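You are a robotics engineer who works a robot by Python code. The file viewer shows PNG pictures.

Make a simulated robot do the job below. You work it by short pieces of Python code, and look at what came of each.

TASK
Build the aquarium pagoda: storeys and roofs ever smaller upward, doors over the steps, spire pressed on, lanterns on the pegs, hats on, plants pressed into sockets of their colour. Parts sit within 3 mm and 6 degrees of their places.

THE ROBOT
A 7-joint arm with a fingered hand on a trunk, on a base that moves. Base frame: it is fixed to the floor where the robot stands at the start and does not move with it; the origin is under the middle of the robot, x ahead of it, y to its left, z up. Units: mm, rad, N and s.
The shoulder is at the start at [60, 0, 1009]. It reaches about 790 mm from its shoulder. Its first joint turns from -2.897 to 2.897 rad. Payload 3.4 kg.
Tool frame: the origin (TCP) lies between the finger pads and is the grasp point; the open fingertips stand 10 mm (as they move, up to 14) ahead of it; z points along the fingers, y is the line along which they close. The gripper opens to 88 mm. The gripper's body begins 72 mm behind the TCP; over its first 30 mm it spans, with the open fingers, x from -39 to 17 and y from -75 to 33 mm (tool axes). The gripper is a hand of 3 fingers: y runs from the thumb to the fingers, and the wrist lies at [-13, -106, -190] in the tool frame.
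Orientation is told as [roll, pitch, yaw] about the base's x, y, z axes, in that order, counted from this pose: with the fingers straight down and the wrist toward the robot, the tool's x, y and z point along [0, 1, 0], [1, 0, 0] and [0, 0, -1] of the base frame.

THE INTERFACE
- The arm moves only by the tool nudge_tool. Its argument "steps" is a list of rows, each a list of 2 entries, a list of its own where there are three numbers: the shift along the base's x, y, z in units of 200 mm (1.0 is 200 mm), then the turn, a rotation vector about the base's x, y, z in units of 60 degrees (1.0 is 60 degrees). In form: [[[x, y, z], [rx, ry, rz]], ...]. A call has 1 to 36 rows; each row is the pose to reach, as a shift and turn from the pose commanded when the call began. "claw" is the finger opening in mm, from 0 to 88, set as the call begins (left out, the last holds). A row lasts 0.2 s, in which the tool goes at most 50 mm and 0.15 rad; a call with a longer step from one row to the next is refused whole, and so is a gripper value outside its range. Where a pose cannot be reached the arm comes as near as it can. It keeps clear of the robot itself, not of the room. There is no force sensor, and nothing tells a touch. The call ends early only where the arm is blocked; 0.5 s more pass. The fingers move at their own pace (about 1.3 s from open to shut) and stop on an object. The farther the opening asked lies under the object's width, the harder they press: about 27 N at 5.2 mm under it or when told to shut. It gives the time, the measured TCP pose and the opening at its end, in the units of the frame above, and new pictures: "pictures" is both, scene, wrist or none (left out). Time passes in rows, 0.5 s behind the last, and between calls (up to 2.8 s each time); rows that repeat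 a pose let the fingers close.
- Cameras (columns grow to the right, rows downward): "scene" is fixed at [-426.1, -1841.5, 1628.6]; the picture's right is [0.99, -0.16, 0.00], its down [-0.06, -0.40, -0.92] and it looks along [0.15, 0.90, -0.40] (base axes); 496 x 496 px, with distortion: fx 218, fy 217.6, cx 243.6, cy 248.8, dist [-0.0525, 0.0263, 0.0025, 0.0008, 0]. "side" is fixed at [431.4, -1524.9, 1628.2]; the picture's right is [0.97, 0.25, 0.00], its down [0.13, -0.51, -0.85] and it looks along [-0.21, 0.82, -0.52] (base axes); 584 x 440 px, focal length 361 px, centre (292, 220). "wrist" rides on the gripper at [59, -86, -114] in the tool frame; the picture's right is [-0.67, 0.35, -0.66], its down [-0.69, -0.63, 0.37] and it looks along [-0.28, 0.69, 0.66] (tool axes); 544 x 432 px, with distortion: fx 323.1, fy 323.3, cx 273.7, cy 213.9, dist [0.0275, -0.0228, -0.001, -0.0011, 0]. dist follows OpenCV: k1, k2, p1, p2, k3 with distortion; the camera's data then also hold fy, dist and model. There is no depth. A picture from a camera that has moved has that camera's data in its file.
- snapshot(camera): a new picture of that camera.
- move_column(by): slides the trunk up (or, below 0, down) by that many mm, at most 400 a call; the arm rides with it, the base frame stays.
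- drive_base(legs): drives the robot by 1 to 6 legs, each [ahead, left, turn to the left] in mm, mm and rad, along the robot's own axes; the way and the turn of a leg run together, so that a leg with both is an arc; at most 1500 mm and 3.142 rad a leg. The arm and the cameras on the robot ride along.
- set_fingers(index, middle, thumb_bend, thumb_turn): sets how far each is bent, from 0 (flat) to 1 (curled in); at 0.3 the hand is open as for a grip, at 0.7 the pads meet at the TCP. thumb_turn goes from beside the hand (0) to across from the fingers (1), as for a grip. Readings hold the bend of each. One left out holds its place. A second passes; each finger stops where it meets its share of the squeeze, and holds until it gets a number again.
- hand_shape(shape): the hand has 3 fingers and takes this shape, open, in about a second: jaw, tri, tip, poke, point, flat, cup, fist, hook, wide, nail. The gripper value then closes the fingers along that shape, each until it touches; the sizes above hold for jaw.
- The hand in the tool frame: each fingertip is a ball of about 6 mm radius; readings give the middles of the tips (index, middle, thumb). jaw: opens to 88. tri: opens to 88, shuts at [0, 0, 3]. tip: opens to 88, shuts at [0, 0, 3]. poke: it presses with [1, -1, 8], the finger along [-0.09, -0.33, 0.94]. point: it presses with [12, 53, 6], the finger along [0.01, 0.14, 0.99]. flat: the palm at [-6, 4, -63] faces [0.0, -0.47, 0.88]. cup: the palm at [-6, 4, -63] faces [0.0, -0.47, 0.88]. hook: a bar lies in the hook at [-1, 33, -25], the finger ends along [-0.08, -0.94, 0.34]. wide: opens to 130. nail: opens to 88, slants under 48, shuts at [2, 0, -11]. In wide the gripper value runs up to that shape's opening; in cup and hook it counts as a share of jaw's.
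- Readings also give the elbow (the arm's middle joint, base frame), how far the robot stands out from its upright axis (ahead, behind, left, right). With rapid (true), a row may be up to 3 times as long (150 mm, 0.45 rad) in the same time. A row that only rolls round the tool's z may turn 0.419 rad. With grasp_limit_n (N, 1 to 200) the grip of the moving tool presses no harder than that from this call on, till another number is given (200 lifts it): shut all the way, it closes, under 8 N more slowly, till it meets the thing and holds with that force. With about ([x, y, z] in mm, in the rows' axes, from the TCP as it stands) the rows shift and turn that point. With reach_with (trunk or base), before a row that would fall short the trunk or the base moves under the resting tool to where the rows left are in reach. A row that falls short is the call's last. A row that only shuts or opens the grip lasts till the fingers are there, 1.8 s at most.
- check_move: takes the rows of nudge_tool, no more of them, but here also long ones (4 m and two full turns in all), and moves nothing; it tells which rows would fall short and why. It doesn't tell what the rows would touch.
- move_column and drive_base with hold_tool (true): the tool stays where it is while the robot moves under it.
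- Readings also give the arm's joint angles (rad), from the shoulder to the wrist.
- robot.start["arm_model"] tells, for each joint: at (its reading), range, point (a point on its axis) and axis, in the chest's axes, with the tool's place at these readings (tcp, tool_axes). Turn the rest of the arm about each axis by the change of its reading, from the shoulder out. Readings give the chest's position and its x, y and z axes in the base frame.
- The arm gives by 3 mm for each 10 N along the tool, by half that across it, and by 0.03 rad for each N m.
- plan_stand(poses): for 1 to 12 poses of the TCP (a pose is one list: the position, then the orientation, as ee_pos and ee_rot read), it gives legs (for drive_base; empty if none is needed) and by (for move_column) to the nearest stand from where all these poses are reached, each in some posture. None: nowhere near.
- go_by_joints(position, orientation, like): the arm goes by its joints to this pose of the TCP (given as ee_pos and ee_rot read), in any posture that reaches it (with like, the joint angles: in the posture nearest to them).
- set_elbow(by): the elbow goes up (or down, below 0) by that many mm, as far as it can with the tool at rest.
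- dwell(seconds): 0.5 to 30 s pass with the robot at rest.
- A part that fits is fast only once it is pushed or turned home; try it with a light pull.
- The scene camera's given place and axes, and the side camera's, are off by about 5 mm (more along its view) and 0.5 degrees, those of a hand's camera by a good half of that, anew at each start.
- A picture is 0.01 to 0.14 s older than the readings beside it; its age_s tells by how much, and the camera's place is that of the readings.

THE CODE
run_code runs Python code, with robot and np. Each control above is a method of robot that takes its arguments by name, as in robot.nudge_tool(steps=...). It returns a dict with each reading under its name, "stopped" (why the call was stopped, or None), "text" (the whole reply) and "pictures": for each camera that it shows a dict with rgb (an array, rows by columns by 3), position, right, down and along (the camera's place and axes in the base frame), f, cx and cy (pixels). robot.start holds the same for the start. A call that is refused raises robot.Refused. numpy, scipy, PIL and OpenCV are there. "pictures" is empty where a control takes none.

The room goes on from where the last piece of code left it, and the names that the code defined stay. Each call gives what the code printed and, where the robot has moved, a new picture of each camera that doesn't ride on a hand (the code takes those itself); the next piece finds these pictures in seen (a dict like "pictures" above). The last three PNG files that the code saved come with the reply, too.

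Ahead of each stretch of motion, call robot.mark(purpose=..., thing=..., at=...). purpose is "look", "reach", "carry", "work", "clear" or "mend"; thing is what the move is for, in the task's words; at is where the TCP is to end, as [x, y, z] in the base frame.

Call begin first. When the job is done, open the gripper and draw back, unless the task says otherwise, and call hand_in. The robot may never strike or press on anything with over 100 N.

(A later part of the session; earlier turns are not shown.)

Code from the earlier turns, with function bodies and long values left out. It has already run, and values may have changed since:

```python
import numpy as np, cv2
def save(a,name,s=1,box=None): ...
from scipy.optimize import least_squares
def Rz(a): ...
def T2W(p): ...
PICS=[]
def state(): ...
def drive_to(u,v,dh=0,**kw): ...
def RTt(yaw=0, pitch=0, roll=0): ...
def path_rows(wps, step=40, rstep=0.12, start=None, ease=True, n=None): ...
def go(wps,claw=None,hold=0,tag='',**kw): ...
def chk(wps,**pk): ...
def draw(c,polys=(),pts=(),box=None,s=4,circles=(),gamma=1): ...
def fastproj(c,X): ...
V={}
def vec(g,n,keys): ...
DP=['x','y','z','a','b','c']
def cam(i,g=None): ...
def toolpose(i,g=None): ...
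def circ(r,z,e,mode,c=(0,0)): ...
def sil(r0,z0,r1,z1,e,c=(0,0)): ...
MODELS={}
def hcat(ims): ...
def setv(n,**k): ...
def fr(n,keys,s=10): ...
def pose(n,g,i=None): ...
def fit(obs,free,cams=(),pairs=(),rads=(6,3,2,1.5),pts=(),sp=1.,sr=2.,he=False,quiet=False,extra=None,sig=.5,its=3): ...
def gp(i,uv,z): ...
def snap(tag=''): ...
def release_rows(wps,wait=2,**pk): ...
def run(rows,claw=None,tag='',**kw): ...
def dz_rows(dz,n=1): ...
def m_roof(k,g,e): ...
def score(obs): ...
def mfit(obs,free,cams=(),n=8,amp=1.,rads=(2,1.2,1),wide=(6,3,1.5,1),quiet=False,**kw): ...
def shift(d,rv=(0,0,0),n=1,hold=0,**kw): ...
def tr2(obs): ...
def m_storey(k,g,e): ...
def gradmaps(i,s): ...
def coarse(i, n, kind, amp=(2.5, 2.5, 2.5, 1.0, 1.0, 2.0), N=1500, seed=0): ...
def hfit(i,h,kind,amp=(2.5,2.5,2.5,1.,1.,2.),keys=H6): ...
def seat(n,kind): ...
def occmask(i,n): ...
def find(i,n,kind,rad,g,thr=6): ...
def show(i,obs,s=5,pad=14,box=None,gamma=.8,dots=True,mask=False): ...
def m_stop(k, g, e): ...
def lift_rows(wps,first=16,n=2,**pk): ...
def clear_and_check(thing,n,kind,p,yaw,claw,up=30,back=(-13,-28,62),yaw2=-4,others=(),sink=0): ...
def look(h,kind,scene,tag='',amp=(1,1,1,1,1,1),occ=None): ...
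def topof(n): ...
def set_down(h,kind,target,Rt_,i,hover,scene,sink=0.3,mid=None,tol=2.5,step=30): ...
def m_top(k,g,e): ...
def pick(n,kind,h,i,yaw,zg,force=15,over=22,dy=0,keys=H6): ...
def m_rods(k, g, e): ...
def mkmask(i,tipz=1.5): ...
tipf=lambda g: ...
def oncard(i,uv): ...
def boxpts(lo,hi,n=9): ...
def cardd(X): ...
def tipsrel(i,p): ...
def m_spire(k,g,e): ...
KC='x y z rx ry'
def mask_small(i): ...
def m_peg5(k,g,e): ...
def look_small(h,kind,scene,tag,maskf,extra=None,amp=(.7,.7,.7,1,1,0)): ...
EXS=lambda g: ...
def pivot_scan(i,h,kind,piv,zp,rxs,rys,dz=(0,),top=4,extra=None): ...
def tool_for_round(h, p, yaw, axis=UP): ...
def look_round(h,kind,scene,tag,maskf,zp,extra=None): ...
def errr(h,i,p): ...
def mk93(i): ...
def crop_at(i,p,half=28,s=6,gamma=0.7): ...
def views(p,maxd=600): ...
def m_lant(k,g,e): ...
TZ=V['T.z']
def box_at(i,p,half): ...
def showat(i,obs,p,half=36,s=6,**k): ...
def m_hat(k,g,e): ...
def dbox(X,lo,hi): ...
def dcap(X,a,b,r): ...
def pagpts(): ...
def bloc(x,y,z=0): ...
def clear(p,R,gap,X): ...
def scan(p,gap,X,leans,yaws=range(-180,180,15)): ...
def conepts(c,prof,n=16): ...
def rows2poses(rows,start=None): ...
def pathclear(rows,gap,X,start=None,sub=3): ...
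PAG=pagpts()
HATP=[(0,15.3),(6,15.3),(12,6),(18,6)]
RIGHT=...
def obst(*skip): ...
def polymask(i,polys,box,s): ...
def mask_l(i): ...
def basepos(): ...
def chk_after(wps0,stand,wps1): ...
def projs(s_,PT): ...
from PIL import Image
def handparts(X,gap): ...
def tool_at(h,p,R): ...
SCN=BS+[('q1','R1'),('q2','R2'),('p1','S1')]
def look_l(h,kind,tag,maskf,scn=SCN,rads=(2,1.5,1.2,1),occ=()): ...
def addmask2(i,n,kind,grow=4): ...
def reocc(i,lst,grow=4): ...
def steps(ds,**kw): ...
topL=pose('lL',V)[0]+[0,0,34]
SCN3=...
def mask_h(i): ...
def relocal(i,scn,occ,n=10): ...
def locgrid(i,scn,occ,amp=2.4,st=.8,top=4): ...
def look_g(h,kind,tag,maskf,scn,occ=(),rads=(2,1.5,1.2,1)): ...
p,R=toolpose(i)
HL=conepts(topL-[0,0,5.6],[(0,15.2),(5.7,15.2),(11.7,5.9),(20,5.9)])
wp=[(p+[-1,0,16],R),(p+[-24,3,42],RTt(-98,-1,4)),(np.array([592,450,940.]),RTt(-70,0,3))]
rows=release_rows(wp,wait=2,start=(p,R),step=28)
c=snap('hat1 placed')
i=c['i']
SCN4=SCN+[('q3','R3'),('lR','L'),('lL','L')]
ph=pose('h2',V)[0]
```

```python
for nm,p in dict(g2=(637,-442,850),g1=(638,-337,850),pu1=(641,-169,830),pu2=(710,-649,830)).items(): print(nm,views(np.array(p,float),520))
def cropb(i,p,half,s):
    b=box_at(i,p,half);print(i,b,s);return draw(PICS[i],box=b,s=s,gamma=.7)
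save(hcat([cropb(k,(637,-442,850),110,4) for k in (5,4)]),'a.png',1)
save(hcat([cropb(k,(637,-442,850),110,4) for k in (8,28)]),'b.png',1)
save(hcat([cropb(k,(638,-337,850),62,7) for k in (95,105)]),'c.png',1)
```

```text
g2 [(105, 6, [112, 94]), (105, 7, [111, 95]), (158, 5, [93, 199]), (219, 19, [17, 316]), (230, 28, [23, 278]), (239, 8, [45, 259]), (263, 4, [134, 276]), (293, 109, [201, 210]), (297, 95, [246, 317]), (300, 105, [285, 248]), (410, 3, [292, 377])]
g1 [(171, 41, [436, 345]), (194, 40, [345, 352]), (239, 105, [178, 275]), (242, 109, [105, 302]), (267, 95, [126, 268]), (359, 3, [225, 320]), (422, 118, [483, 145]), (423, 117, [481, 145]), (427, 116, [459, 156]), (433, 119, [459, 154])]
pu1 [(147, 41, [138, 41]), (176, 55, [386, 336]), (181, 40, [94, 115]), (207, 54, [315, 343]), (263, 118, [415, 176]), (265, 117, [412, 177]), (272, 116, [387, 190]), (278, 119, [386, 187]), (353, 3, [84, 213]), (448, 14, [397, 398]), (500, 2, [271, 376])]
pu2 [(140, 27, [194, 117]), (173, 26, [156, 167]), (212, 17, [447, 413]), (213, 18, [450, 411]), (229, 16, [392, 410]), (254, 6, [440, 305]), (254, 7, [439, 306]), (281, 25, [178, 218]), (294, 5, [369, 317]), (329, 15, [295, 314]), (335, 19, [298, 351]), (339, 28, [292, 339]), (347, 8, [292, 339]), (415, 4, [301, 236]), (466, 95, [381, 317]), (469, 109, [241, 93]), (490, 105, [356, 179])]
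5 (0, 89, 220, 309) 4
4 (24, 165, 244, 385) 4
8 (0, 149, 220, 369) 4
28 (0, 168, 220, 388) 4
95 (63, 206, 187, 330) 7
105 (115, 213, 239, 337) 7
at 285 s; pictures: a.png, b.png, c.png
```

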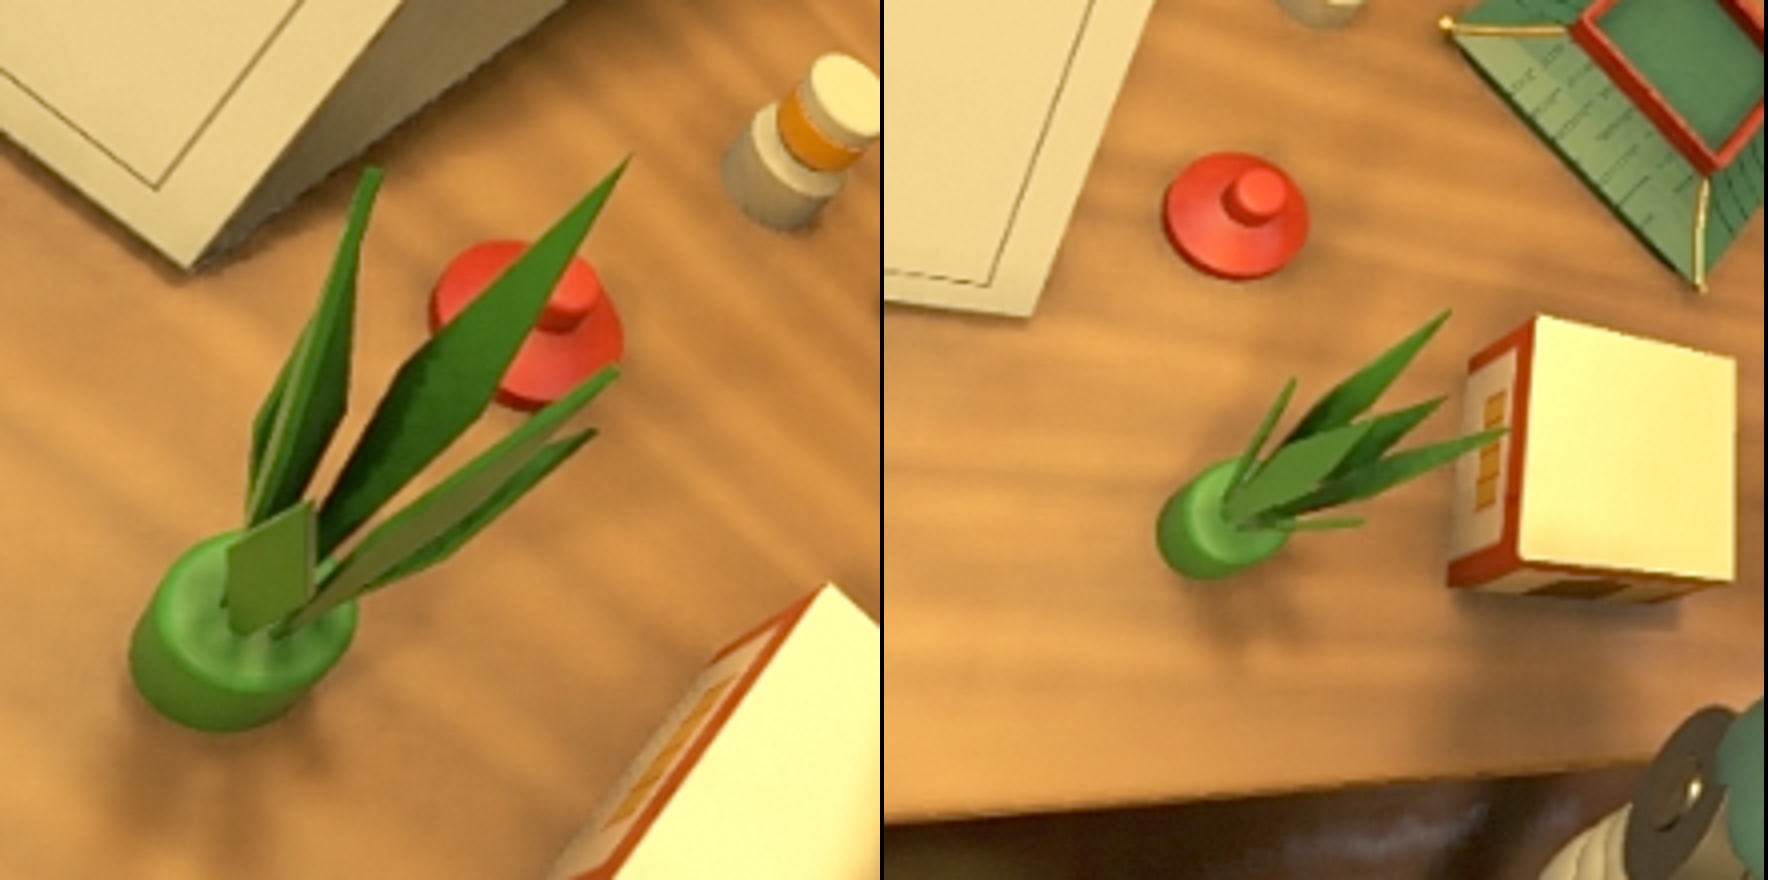

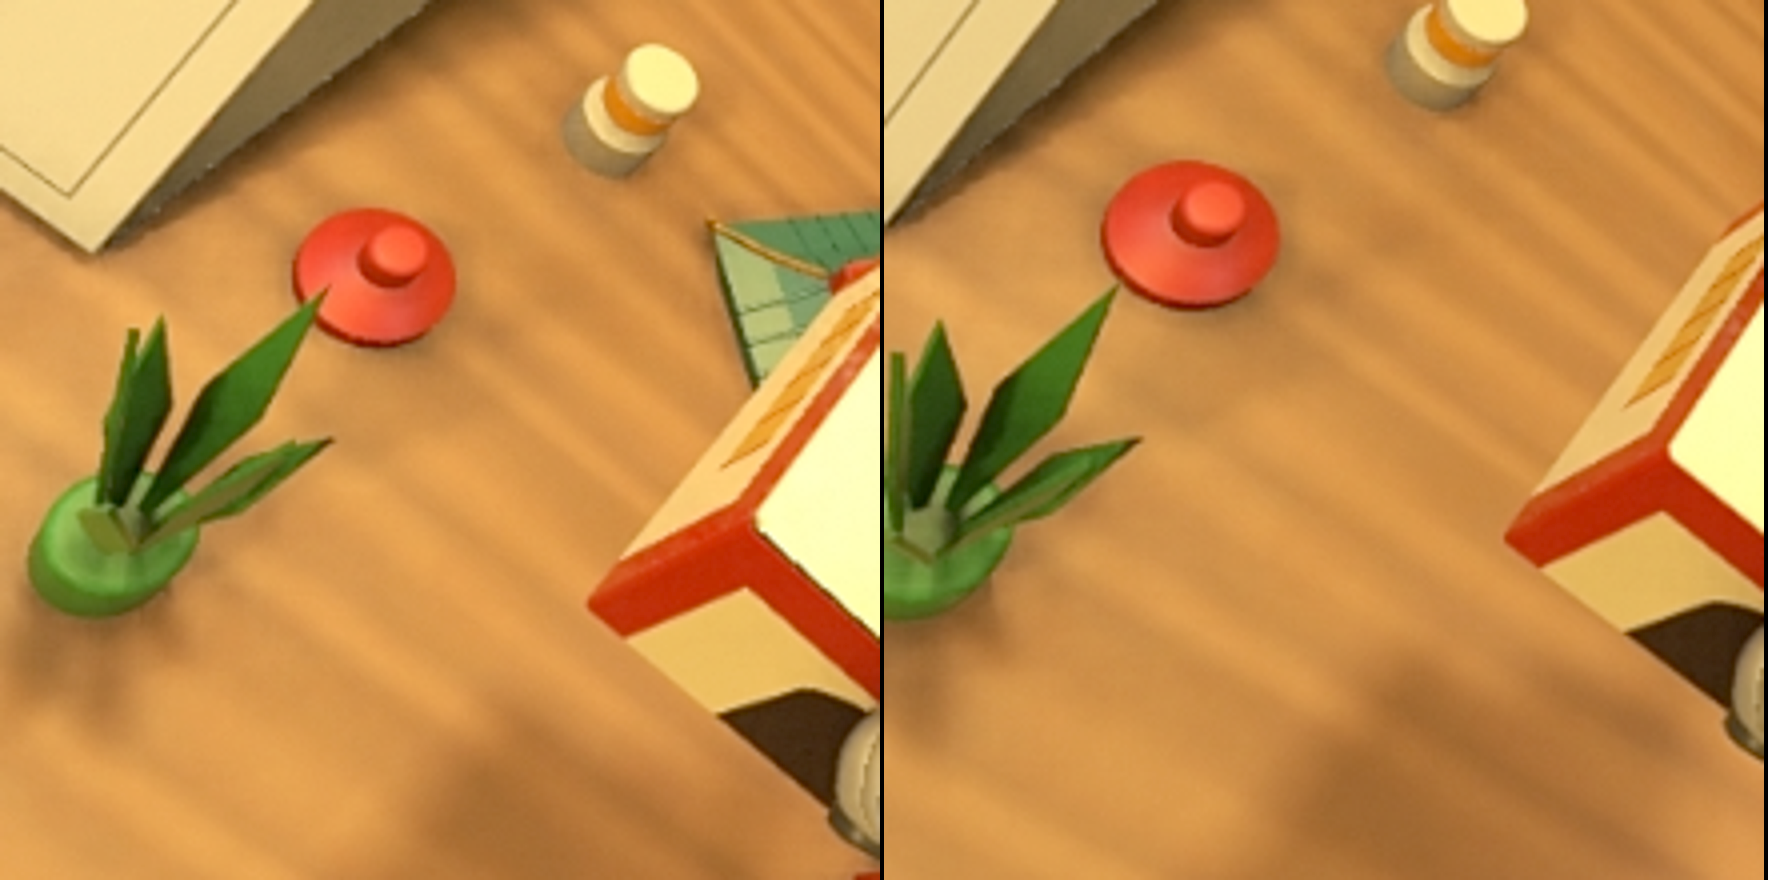

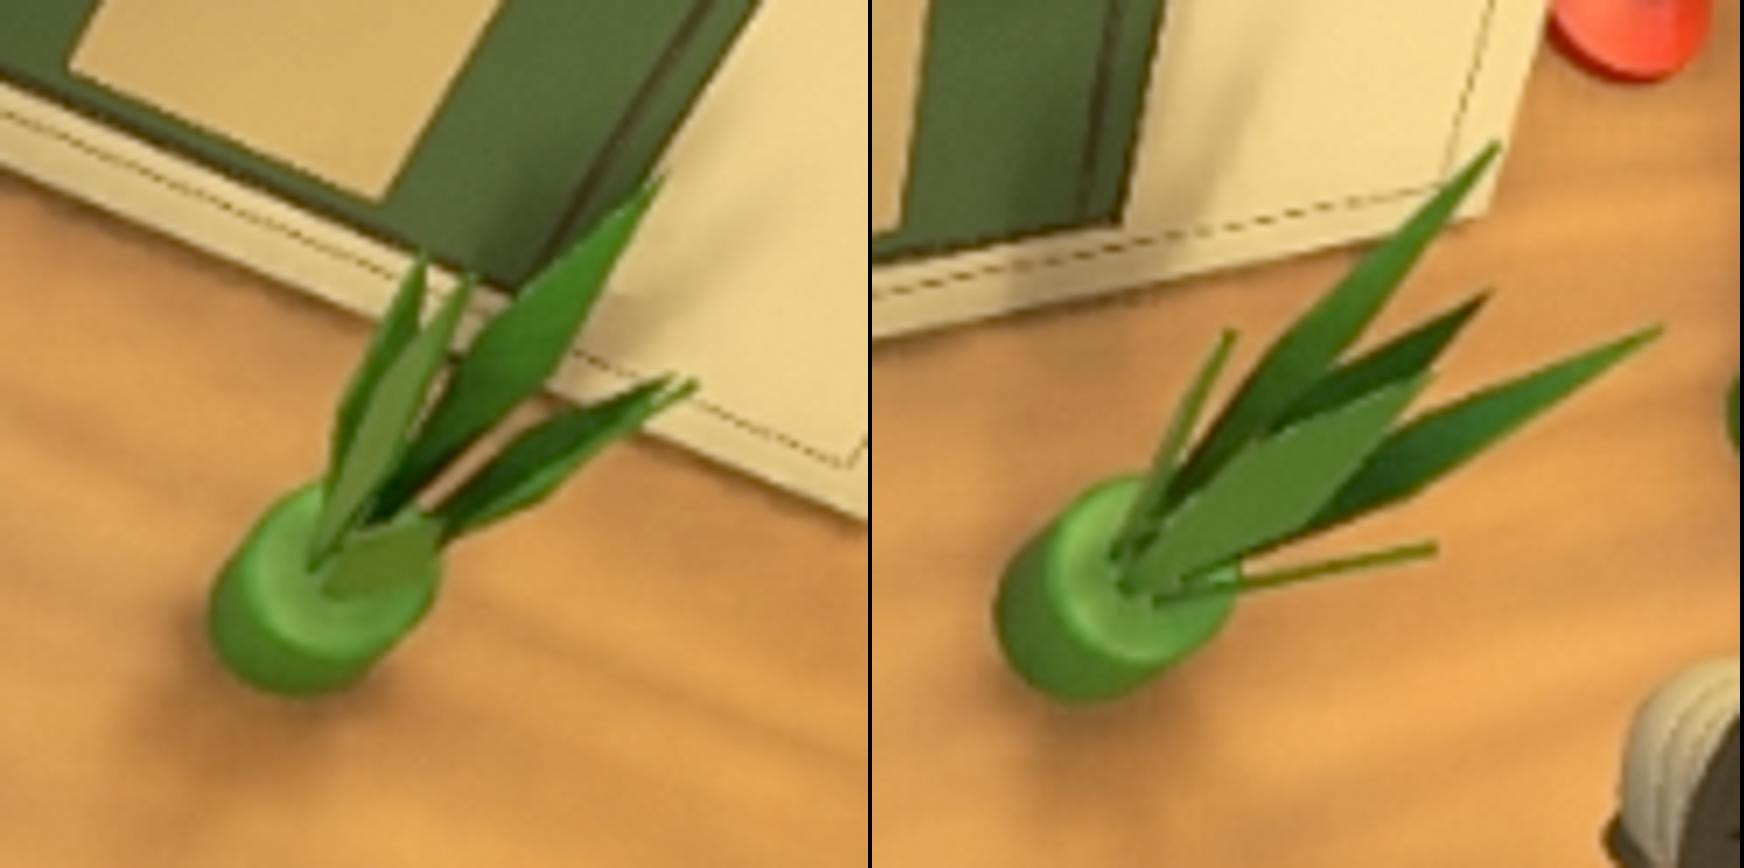

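```python
def m_plant(k,g,e):
    r,h=g['PL.r'],g['PL.h']
    return circ(r,.3,e,'front')+sil(r,1,r,h-1.5,e)+circ(r-.2,h-.8,e,'back')
MODELS['PL']=m_plant;V['PL.r']=11.;V['PL.h']=20.
setv('g1',x=638,y=-337,z=TZ,yaw=0);setv('g2',x=637,y=-442,z=TZ,yaw=0);setv('pu1',x=641,y=-169,z=TZ,yaw=0);setv('pu2',x=710,y=-649,z=TZ,yaw=0)
PO={'g1':(95,105),'g2':(5,4,8),'pu1':(40,41),'pu2':(26,27)}
for n,ks in PO.items(): fit([(k,n,'PL') for k in ks],fr(n,'x y',3),rads=(5,3,2,1.2))
fit([(k,n,'PL') for n,ks in PO.items() for k in ks],{**fr('PL','r h',3),**{a:b for n in PO for a,b in fr(n,'x y',3).items()}},cams=[k for ks in PO.values() for k in ks],rads=(3,2,1.2,1))
save(hcat([showat(k,[(n,'PL')],pose(n,V)[0]+[0,0,10],h_,s_) for k,n,h_,s_ in((5,'g2',45,5),(105,'g1',32,7),(41,'pu1',45,5),(27,'pu2',45,5))]),'a.png',1)
def matchtips(n,A,B,maxr=1.5):
    (ia,ba,sa,ta),(ib,bb,sb,tb)=A,B;c=pose(n,V)[0];out=[]
    for a in ta:
        for b in tb:
            P,res=tr2([(ia,(ba[0]+a[0]/sa-.5,ba[1]+a[1]/sa-.5)),(ib,(bb[0]+b[0]/sb-.5,bb[1]+b[1]/sb-.5))]);d=P-c
            if max(res)<maxr and np.hypot(*d[:2])<28 and 40<d[2]<130: print(n,a,b,'r %.1f ang %.0f z %.1f'%(np.hypot(*d[:2]),np.degrees(np.arctan2(d[1],d[0])),d[2]),res)
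matchtips('g2',(5,(0,89),4,[(373,168),(631,155),(617,370),(596,432),(308,503)]),(4,(24,165),4,[(409,378),(567,310),(563,396),(626,429),(481,423),(479,522)]))
matchtips('g2',(8,(0,149),4,[(133,330),(162,316),(329,287),(333,439),(295,441)]),(4,(24,165),4,[(409,378),(567,310),(563,396),(626,429),(481,423),(479,522)]))
matchtips('g1',(95,(63,206),7,[(422,258),(470,273),(663,175),(672,375),(697,383),(430,518)]),(105,(115,213),7,[(360,330),(626,143),(620,290),(792,326),(566,372),(566,548)]))
```

```text
g1.x=638.35(0.1) g1.y=-338.42(0.1)
95:g1:29/0.53 105:g1:34/0.23
g2.x=635.64(0.1) g2.y=-443.10(0.0)
5:g2:38/0.16 4:g2:38/0.38 8:g2:38/0.49
pu1.x=642.21(0.1) pu1.y=-169.34(0.0)
40:pu1:35/0.36 41:pu1:33/0.32
pu2.x=710.62(0.1) pu2.y=-648.25(0.2)
26:pu2:9/0.46 27:pu2:5/0.50
PL.r=10.94(0.0) PL.h=20.98(0.2) g1.x=638.99(0.8) g1.y=-338.10(0.8) g2.x=635.47(0.7) g2.y=-442.90(0.6) pu1.x=642.33(0.8) pu1.y=-169.79(0.7) pu2.x=710.33(0.7) pu2.y=-647.48(0.9)
95:g1:37/0.08 105:g1:38/0.11 5:g2:38/0.06 4:g2:37/0.11 8:g2:38/0.09 40:pu1:35/0.08 41:pu1:36/0.08 26:pu2:7/0.20 27:pu2:5/0.20
box (15, 201, 105, 291) s 5
box (117, 264, 181, 328) s 7
box (62, 58, 152, 148) s 5
box (105, 120, 195, 210) s 5
g2 (373, 168) (481, 423) r 13.2 ang 120 z 113.8 [1.1, 1.1]
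g2 (631, 155) (567, 310) r 12.2 ang -0 z 114.4 [0.2, 0.2]
g2 (617, 370) (626, 429) r 12.4 ang -120 z 114.4 [0.3, 0.3]
g2 (596, 432) (563, 396) r 15.6 ang -60 z 84.4 [0.5, 0.5]
g2 (596, 432) (626, 429) r 14.5 ang -110 z 106.1 [1.2, 1.2]
g2 (308, 503) (479, 522) r 15.4 ang 180 z 84.1 [0.2, 0.2]
g2 (133, 330) (409, 378) r 15.4 ang 69 z 86.2 [1.4, 1.4]
g2 (133, 330) (481, 423) r 12.6 ang 118 z 111.4 [0.9, 0.9]
g2 (162, 316) (409, 378) r 15.7 ang 60 z 84.9 [0.3, 0.3]
g2 (329, 287) (567, 310) r 12.4 ang -1 z 113.7 [0.1, 0.1]
g2 (333, 439) (563, 396) r 15.8 ang -59 z 83.6 [0.4, 0.4]
g2 (295, 441) (563, 396) r 11.2 ang -67 z 90.1 [1.3, 1.3]
g2 (295, 441) (626, 429) r 12.2 ang -120 z 114.4 [0.3, 0.3]
g1 (422, 258) (360, 330) r 15.3 ang 56 z 84.5 [0.1, 0.1]
g1 (422, 258) (566, 372) r 16.8 ang 117 z 119.7 [0.8, 0.8]
g1 (470, 273) (360, 330) r 14.2 ang 34 z 76.4 [1.3, 1.3]
g1 (470, 273) (566, 372) r 12.3 ang 116 z 114.1 [0.3, 0.3]
g1 (663, 175) (626, 143) r 12.0 ang -4 z 113.8 [0.4, 0.4]
g1 (672, 375) (620, 290) r 15.5 ang -63 z 84.4 [0.3, 0.3]
g1 (672, 375) (792, 326) r 11.0 ang -135 z 117.4 [0.5, 0.5]
g1 (697, 383) (620, 290) r 19.1 ang -63 z 80.0 [1.0, 1.0]
g1 (697, 383) (792, 326) r 12.4 ang -122 z 114.2 [0.1, 0.1]
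g1 (430, 518) (566, 548) r 16.1 ang 173 z 87.0 [0.3, 0.3]
at 285 s; pictures: a.png
```

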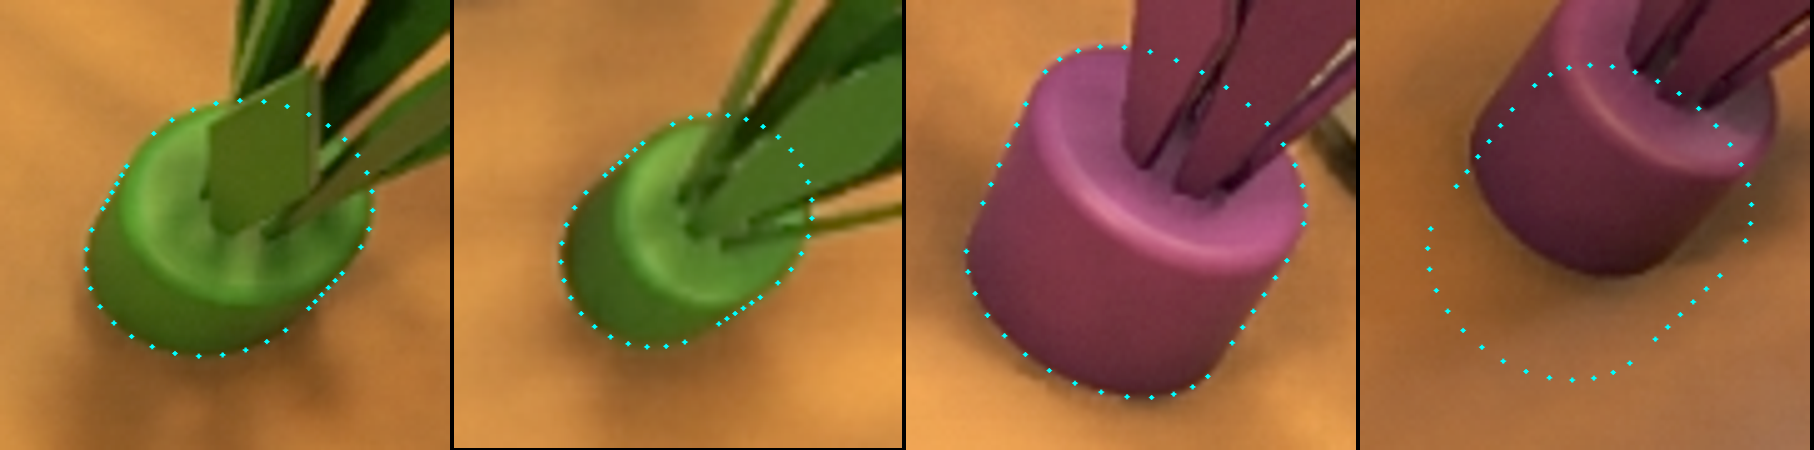

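```python
LEAF={'G':dict(L=(12.3,114.2),S=(15.5,84.5),w=13.),'P':dict(L=(10.,80.),S=(12.,62.),w=13.)}
def leafpts(col,yaw=0,nt=16,ws=(-1,-.5,0,.5,1),pot=True):
    d=LEAF[col];out=[]
    for j in range(6):
        rt,zt=d['L'] if j%2==0 else d['S'];t=np.linspace(0,1,nt);w=np.interp(t,[0,.45,1],[3.5,d['w'],0])/2
        for s in ws: out.append(np.c_[3+(rt-3)*t,s*w,21+(zt-21)*t]@Rz(np.radians(yaw+60*j)).T)
    if pot: out.append(conepts((0,0,0),[(0,11),(20,11)]))
    return np.vstack(out)
def overlay(i,P,box,s):
    im=draw(PICS[i],box=box,s=s,gamma=.7);im=np.array(im).copy();u=fastproj(cam(i),P)
    for a in u:
        if np.isfinite(a).all() and abs(a).max()<2000: cv2.circle(im,(int((a[0]-box[0]+.5)*s),int((a[1]-box[1]+.5)*s)),1,(0,255,255),-1)
    return Image.fromarray(im)
print(type(draw(PICS[5],box=(0,0,10,10),s=1)))
g_=gp(27,(105+(1668-1360)/5,120+98/5),TZ+21);print(g_)
g_=gp(27,(105+(1668-1360)/5,120+90/5),TZ+21);setv('pu2',x=g_[0],y=g_[1])
for k in (26,27):
    for s_ in DP: V['c%d.%s'%(k,s_)]=0.
fit([(k,'pu2','PL') for k in (26,27)],fr('pu2','x y',3),cams=[26,27],rads=(5,3,2,1.2))
ims=[overlay(5,pose('g2',V)[0]+leafpts('G',0,ws=(-1,1),pot=False),(0,110,200,290),4),overlay(105,pose('g1',V)[0]+leafpts('G',-3,ws=(-1,1),pot=False),(125,222,245,325),7)]
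save(hcat([np.array(a) for a in ims]),'a.png',1)
save(hcat([cropb(k,(642,-170,835),100,4) for k in (40,55)]),'b.png',1)
save(hcat([cropb(k,tuple(pose('pu2',V)[0]+[0,0,48]),100,4) for k in (27,26)]),'c.png',1)
```

```text
<class 'numpy.ndarray'>
[ 714.1 -655.3  802.6]
pu2.x=715.82(0.7) pu2.y=-658.61(0.8)
26:pu2:34/0.06 27:pu2:36/0.08
40 (0, 9, 200, 209) 4
55 (297, 232, 497, 432) 4
27 (97, 0, 297, 200) 4
26 (61, 50, 261, 250) 4
at 285 s; pictures: a.png, b.png, c.png
```

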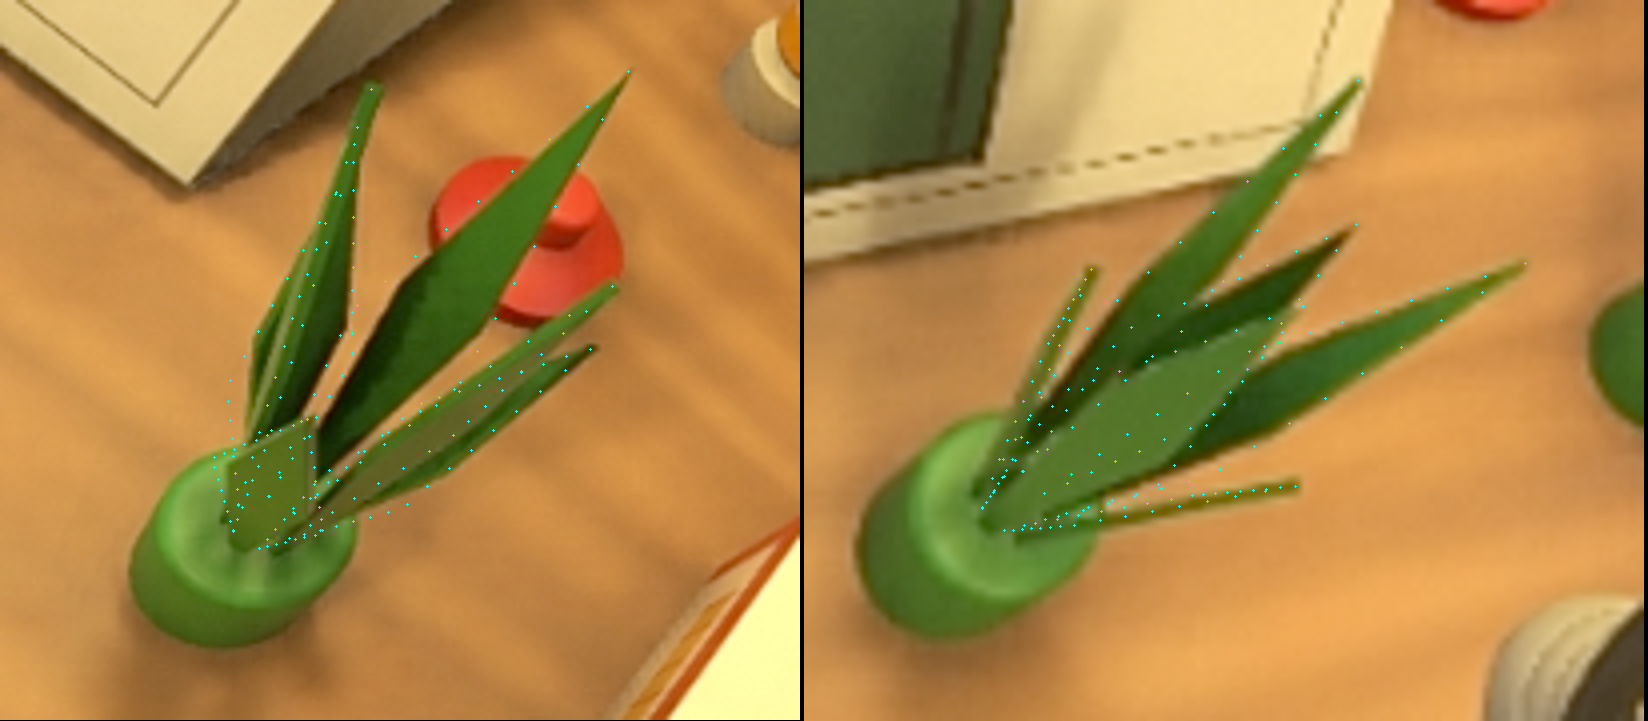

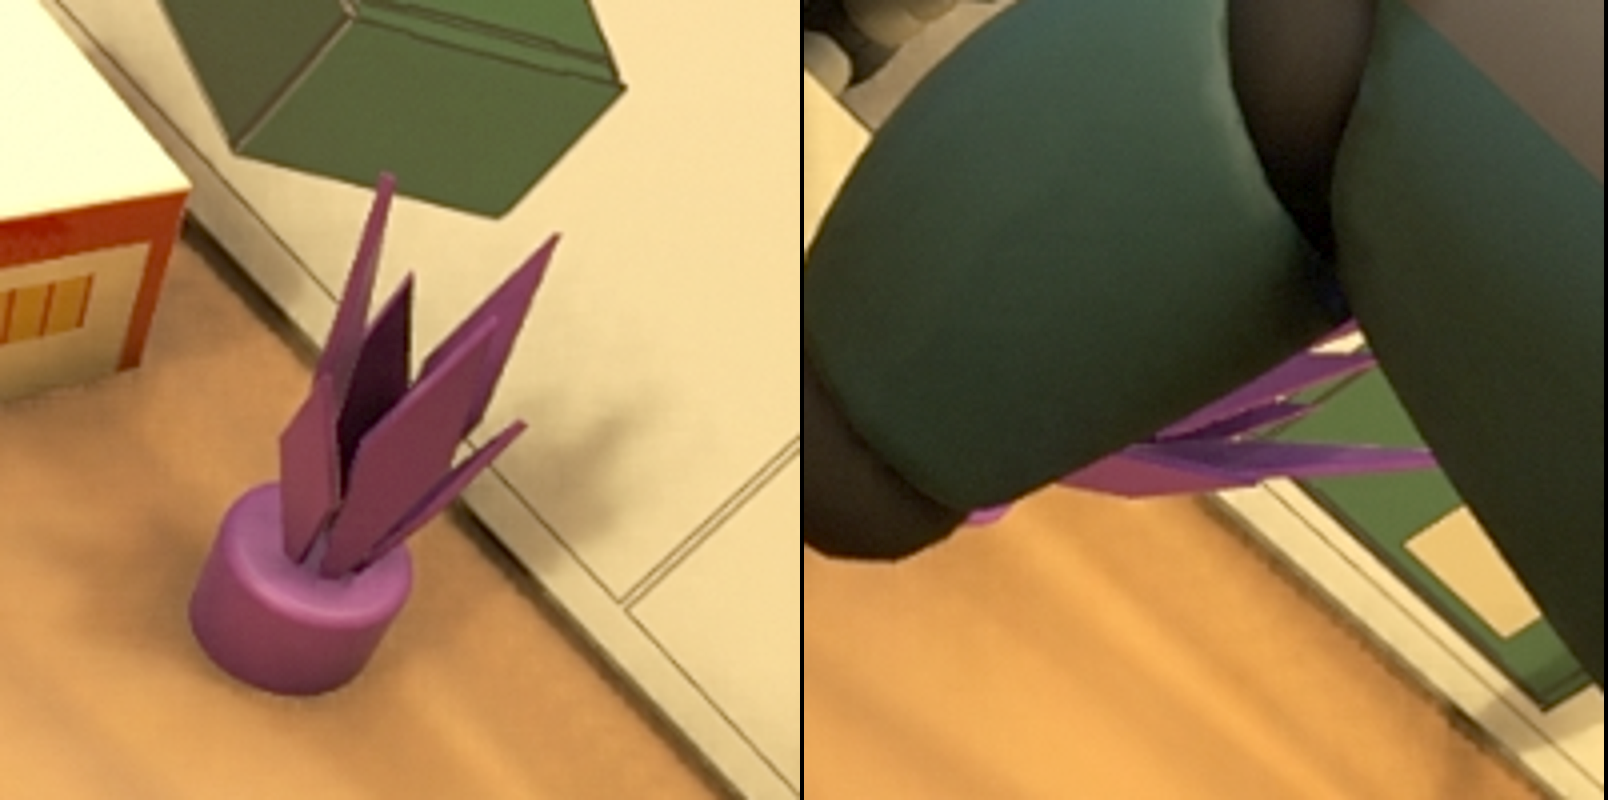

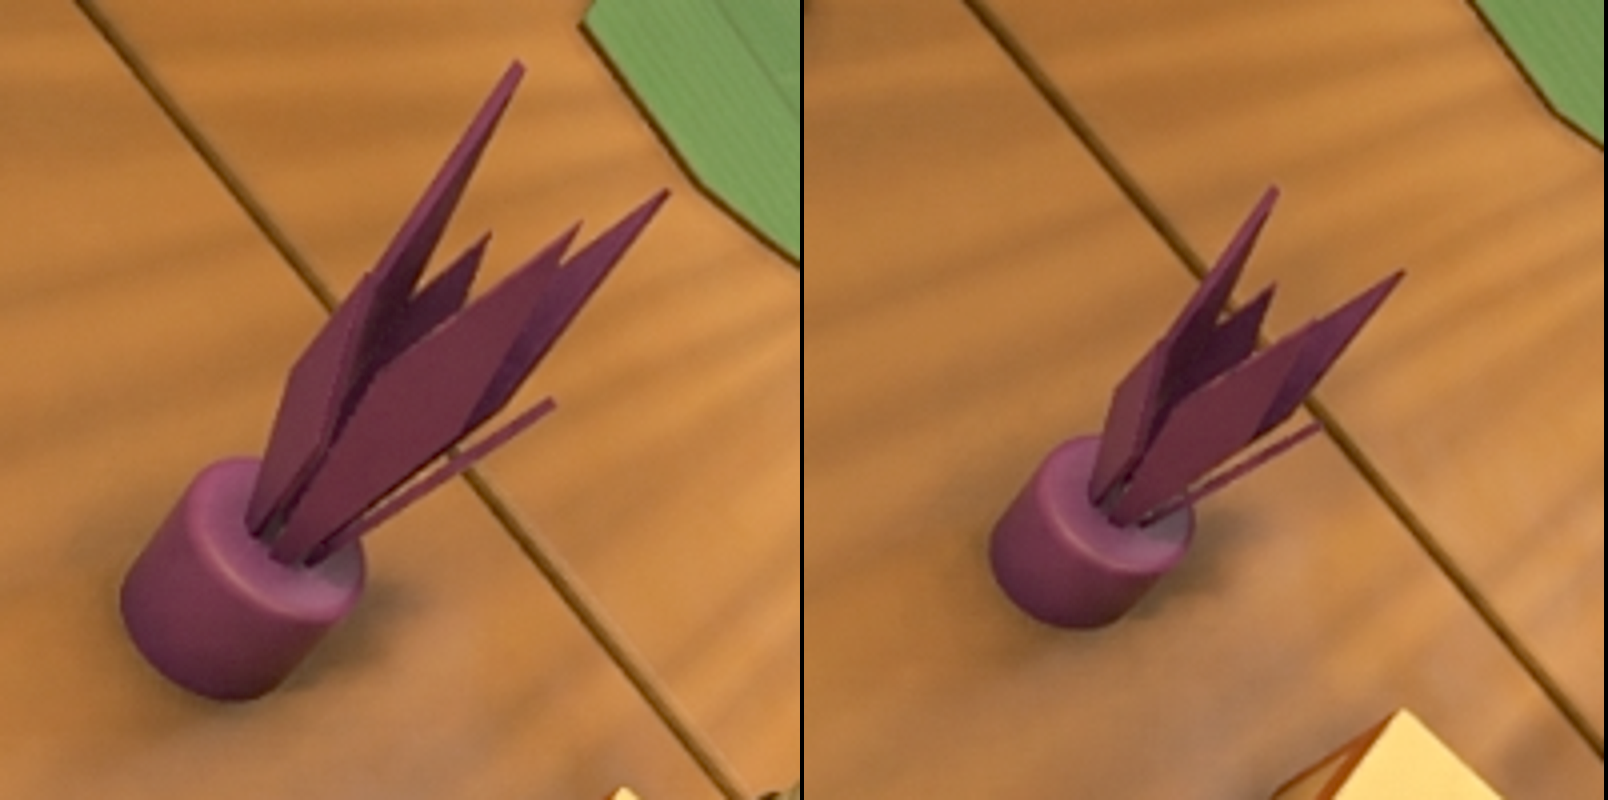

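```python
def tipmodel(x,c,j): 
    r,zt=(x[1],x[2]) if j%2==0 else (x[3],x[4]);a=np.radians(x[0]+60*j);return c+[r*np.cos(a),r*np.sin(a),zt]
obsP=[('pu1',40,(0,9),4,[(388,174),(411,272),(560,234),(495,320),(524,424),(326,376)]),('pu2',27,(97,0),4,[(520,63),(491,232),(669,190),(582,221),(553,402),(371,272)]),('pu2',26,(61,50),4,[(471,188),(472,284),(601,271),(512,320),(518,427),(362,340)])]
def resP(x):
    out=[]
    for n,k,b,s,T in obsP:
        y=x[0] if n=='pu1' else x[5]
        u=fastproj(cam(k),np.array([tipmodel(np.r_[y,x[1:5]],pose(n,V)[0],j) for j in range(6)]));T=np.array(T)/s+b-.5
        d=np.linalg.norm(u[:,None]-T[None],axis=2);out+=list((u[d.argmin(0)]-T).ravel())
    return np.array(out)
best=min((least_squares(resP,[a,10,80,12,62,b]) for a in(-40,0,40) for b in(-40,0,40)),key=lambda r:r.cost);print(best.x,np.sqrt(np.mean(best.fun**2)))
LEAF['P'].update(L=tuple(best.x[1:3]),S=tuple(best.x[3:5]));LEAF['G']['w']=12
PYAW={'g1':-3,'g2':0,'pu1':best.x[0],'pu2':best.x[5]};PCOL={'g1':'G','g2':'G','pu1':'P','pu2':'P'}
for n in PYAW: RIGHT[n]=pose(n,V)[0]+leafpts(PCOL[n],PYAW[n])
RIGHT.pop('h1',None);RIGHT['h2']=conepts(pose('h2',V)[0],HATP)
print('yaw      ',' '.join('%4d '%y for y in range(15,61,5)))
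scan(ph+[0,0,19.3],22,obst('h2'),(0,3,6,9,12),range(15,61,5))
print('yaw      ',' '.join('%4d '%y for y in range(-75,-30,5)))
scan(ph+[0,0,19.3],22,obst('h2'),(-9,-6,-3,0,3,6),range(-75,-30,5))
for y,l in((32,6),(35,6),(35,9)):
    print(y,l,[(k,round(v.min(),1)) for k,v in handparts((obst('h2')-ph-[0,0,19.3])@RTt(y,0,l),22).items()])
```

```text
[-8.7  9.3 80.2 11.3 61.6 -0.4] 0.289920934982333
yaw         15    20    25    30    35    40    45    50    55    60 
lean   0:   -5b   -1b    3b    5b    4b    2b    1i    0i   -2i   -3i
lean   3:   -2b    1b    7b    9b    7b    5b    3i    2i    0i   -2i
lean   6:    0b    5b    9b   12i   10i    8i    6b    4i    2i    0i
lean   9:    2b    8b   11b   15i   12i   10i    8i    6i    4i    2i
lean  12:    6b   10b   14b   16c   15i   13i   11i    8i    6i    4i
yaw        -75   -70   -65   -60   -55   -50   -45   -40   -35 
lean  -9:  -13c  -20c  -16c   -8c    0t    2t    5t    7t    8b
lean  -6:  -19c  -18c  -10c   -2c    2t    3t    6t    8t    4b
lean  -3:  -19c  -12c   -4c    1t    2t    4t    6t    4b    0b
lean   0:  -13c   -5c    0t    2t    3t    5t    4b    0b   -4b
lean   3:   -7c   -1t    1t    2t    4t    3b   -1b   -4b   -8b
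lean   6:   -2t    0t    1t    3t    1b   -2b   -5b   -9b  -12b
32 6 [('idx', np.float64(11.0)), ('mid', np.float64(34.2)), ('thb', np.float64(24.0)), ('body', np.float64(11.3)), ('rear', np.float64(26.3)), ('cam', np.float64(16.5))]
35 6 [('idx', np.float64(9.7)), ('mid', np.float64(32.8)), ('thb', np.float64(25.6)), ('body', np.float64(10.0)), ('rear', np.float64(29.3)), ('cam', np.float64(15.7))]
35 9 [('idx', np.float64(12.5)), ('mid', np.float64(35.9)), ('thb', np.float64(27.5)), ('body', np.float64(13.4)), ('rear', np.float64(34.4)), ('cam', np.float64(15.7))]
at 285 s; pictures: none, as the robot has not moved
```

```python
Rh=RTt(30,0,6);tgt=ph+[0,0,16.6]-Rh@[-1.3,0,2.7]
robot.mark(purpose='reach',thing='hat',at=T2W(tgt).tolist())
drive_to(230,-335);state()
c=snap('to hat2');i=c['i'];mkmask(i)
wp=[(np.array([650,-440,945.]),RTt(-25,0,4)),(np.array([705,-462,925.]),RTt(20,0,6)),(tgt+[2,-10,65],Rh),(tgt+[0,-1,20],Rh)]
rows=path_rows(wp);pathclear(rows,22,obst('h2'));pathclear(path_rows([(tgt,Rh)],start=wp[-1],n=4),22,obst('h2'),start=wp[-1])
chk(wp+[(tgt,Rh)])
save(draw(c,s=2),'a.png',1)
```

```text
t 289.1 tcpT [ 585.9 -373.   937.7] rpyT(deg) [  2.8   0.5 -70.1] gap 23.7 baseT [ 229.9 -328.1] -0.1 q [-1.171, -0.403, -0.852, 2.393, -1.03, 1.225, 2.068] elbowT [ 275.6 -416.7 1254.1] chest z 1006.4
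pic 125
clearance 55i 46i 40m 38m 38m 39m 38t 38t 37t 37t 38t 40t 43t 42i 32i 15i 9i 9i
clearance 9i 9i 10i 11i
every row is in reach
fingertips at the last pose, as now bent (base frame): [[633.0, -547.0, 800.0], [638.0, -560.0, 798.0], [601.0, -564.0, 800.0]]
at 289 s; pictures: scene, side, a.png
```

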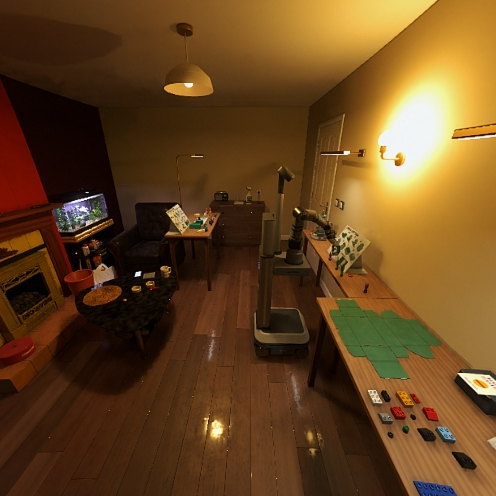

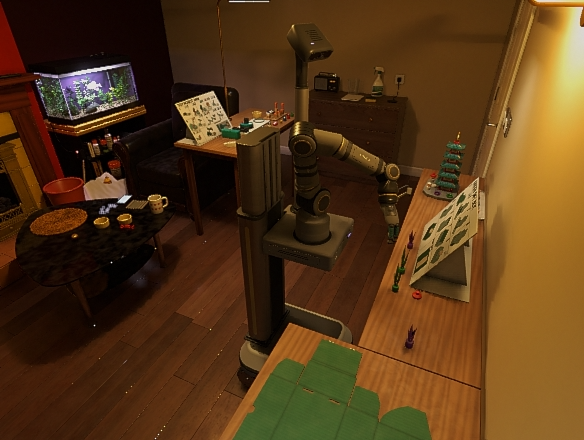

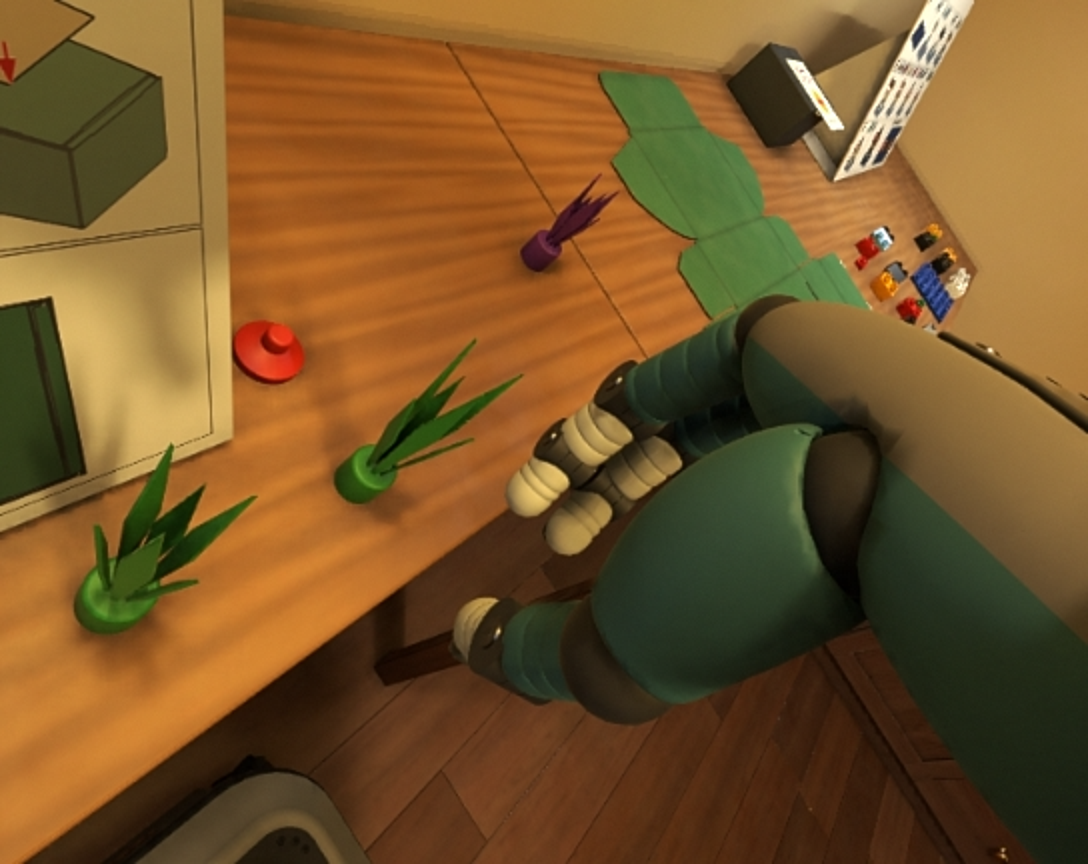

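```python
fit([(i,'h2','HAT'),(i,'g1','PL'),(i,'g2','PL'),(i,'pu2','PL')],{},cams=[i],rads=(3,2,1.2,1))
E=np.array([(674+.573*(a-782),-404,a) for a in np.arange(782,1000,4.)])
ok=fastproj(cam(i),E)[[0,10,25]];print(ok)
save(np.array(overlay(i,np.vstack([E,RIGHT['g2'],RIGHT['g1']]),(0,0,300,330),3)),'b.png',1)
if abs(ok[0,0]-116)<5 and abs(ok[2,0]-114)<6:
    wp[-1]=(tgt+[1,-3,22],Rh)
    go(wp,claw=22)
    c=snap('hat2 hover');i=c['i'];mkmask(i)
    fit([(i,'h2','HAT')],{},cams=[i],rads=(4,3,2,1.2,1))
    print(vec(V,'c%d'%i,DP));tipsrel(i,pose('h2',V)[0])
    save(show(i,[('h2','HAT')],s=2,box=(0,0,544,432)),'a.png',1)
```

```text
125:h2:77/0.41 125:g1:36/0.17 125:g2:40/0.30 125:pu2:39/0.17
[[116.4 221.9]
 [115.3 176.4]
 [113.   85.8]]
t 293.2 tcpT [ 708.  -442.7  824.3] rpyT(deg) [ 6.1 -0.2 30.1] gap 22.5 baseT [ 229.9 -327.9] -0.1 q [-1.642, -1.206, -1.785, 1.871, -0.899, 0.686, -0.429] elbowT [ 334.8 -574.6 1094.1] chest z 1007.4
["joints allow a turn about the tool's z of: [3.491, -2.443]"]
pic 126

126:h2:50/0.22
[ 0.5  0.6  0.8  0.5 -0.9  0.2]
tips rel. to the part (ahead,left,up) [[17.0, 1.9, 39.7], [18.8, -11.5, 38.6], [-15.8, -2.3, 40.5]] tcp [ 1.3 -3.  42.7]
box (0, 0, 544, 432) s 2
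at 293 s; pictures: scene, side, b.png, a.png
```

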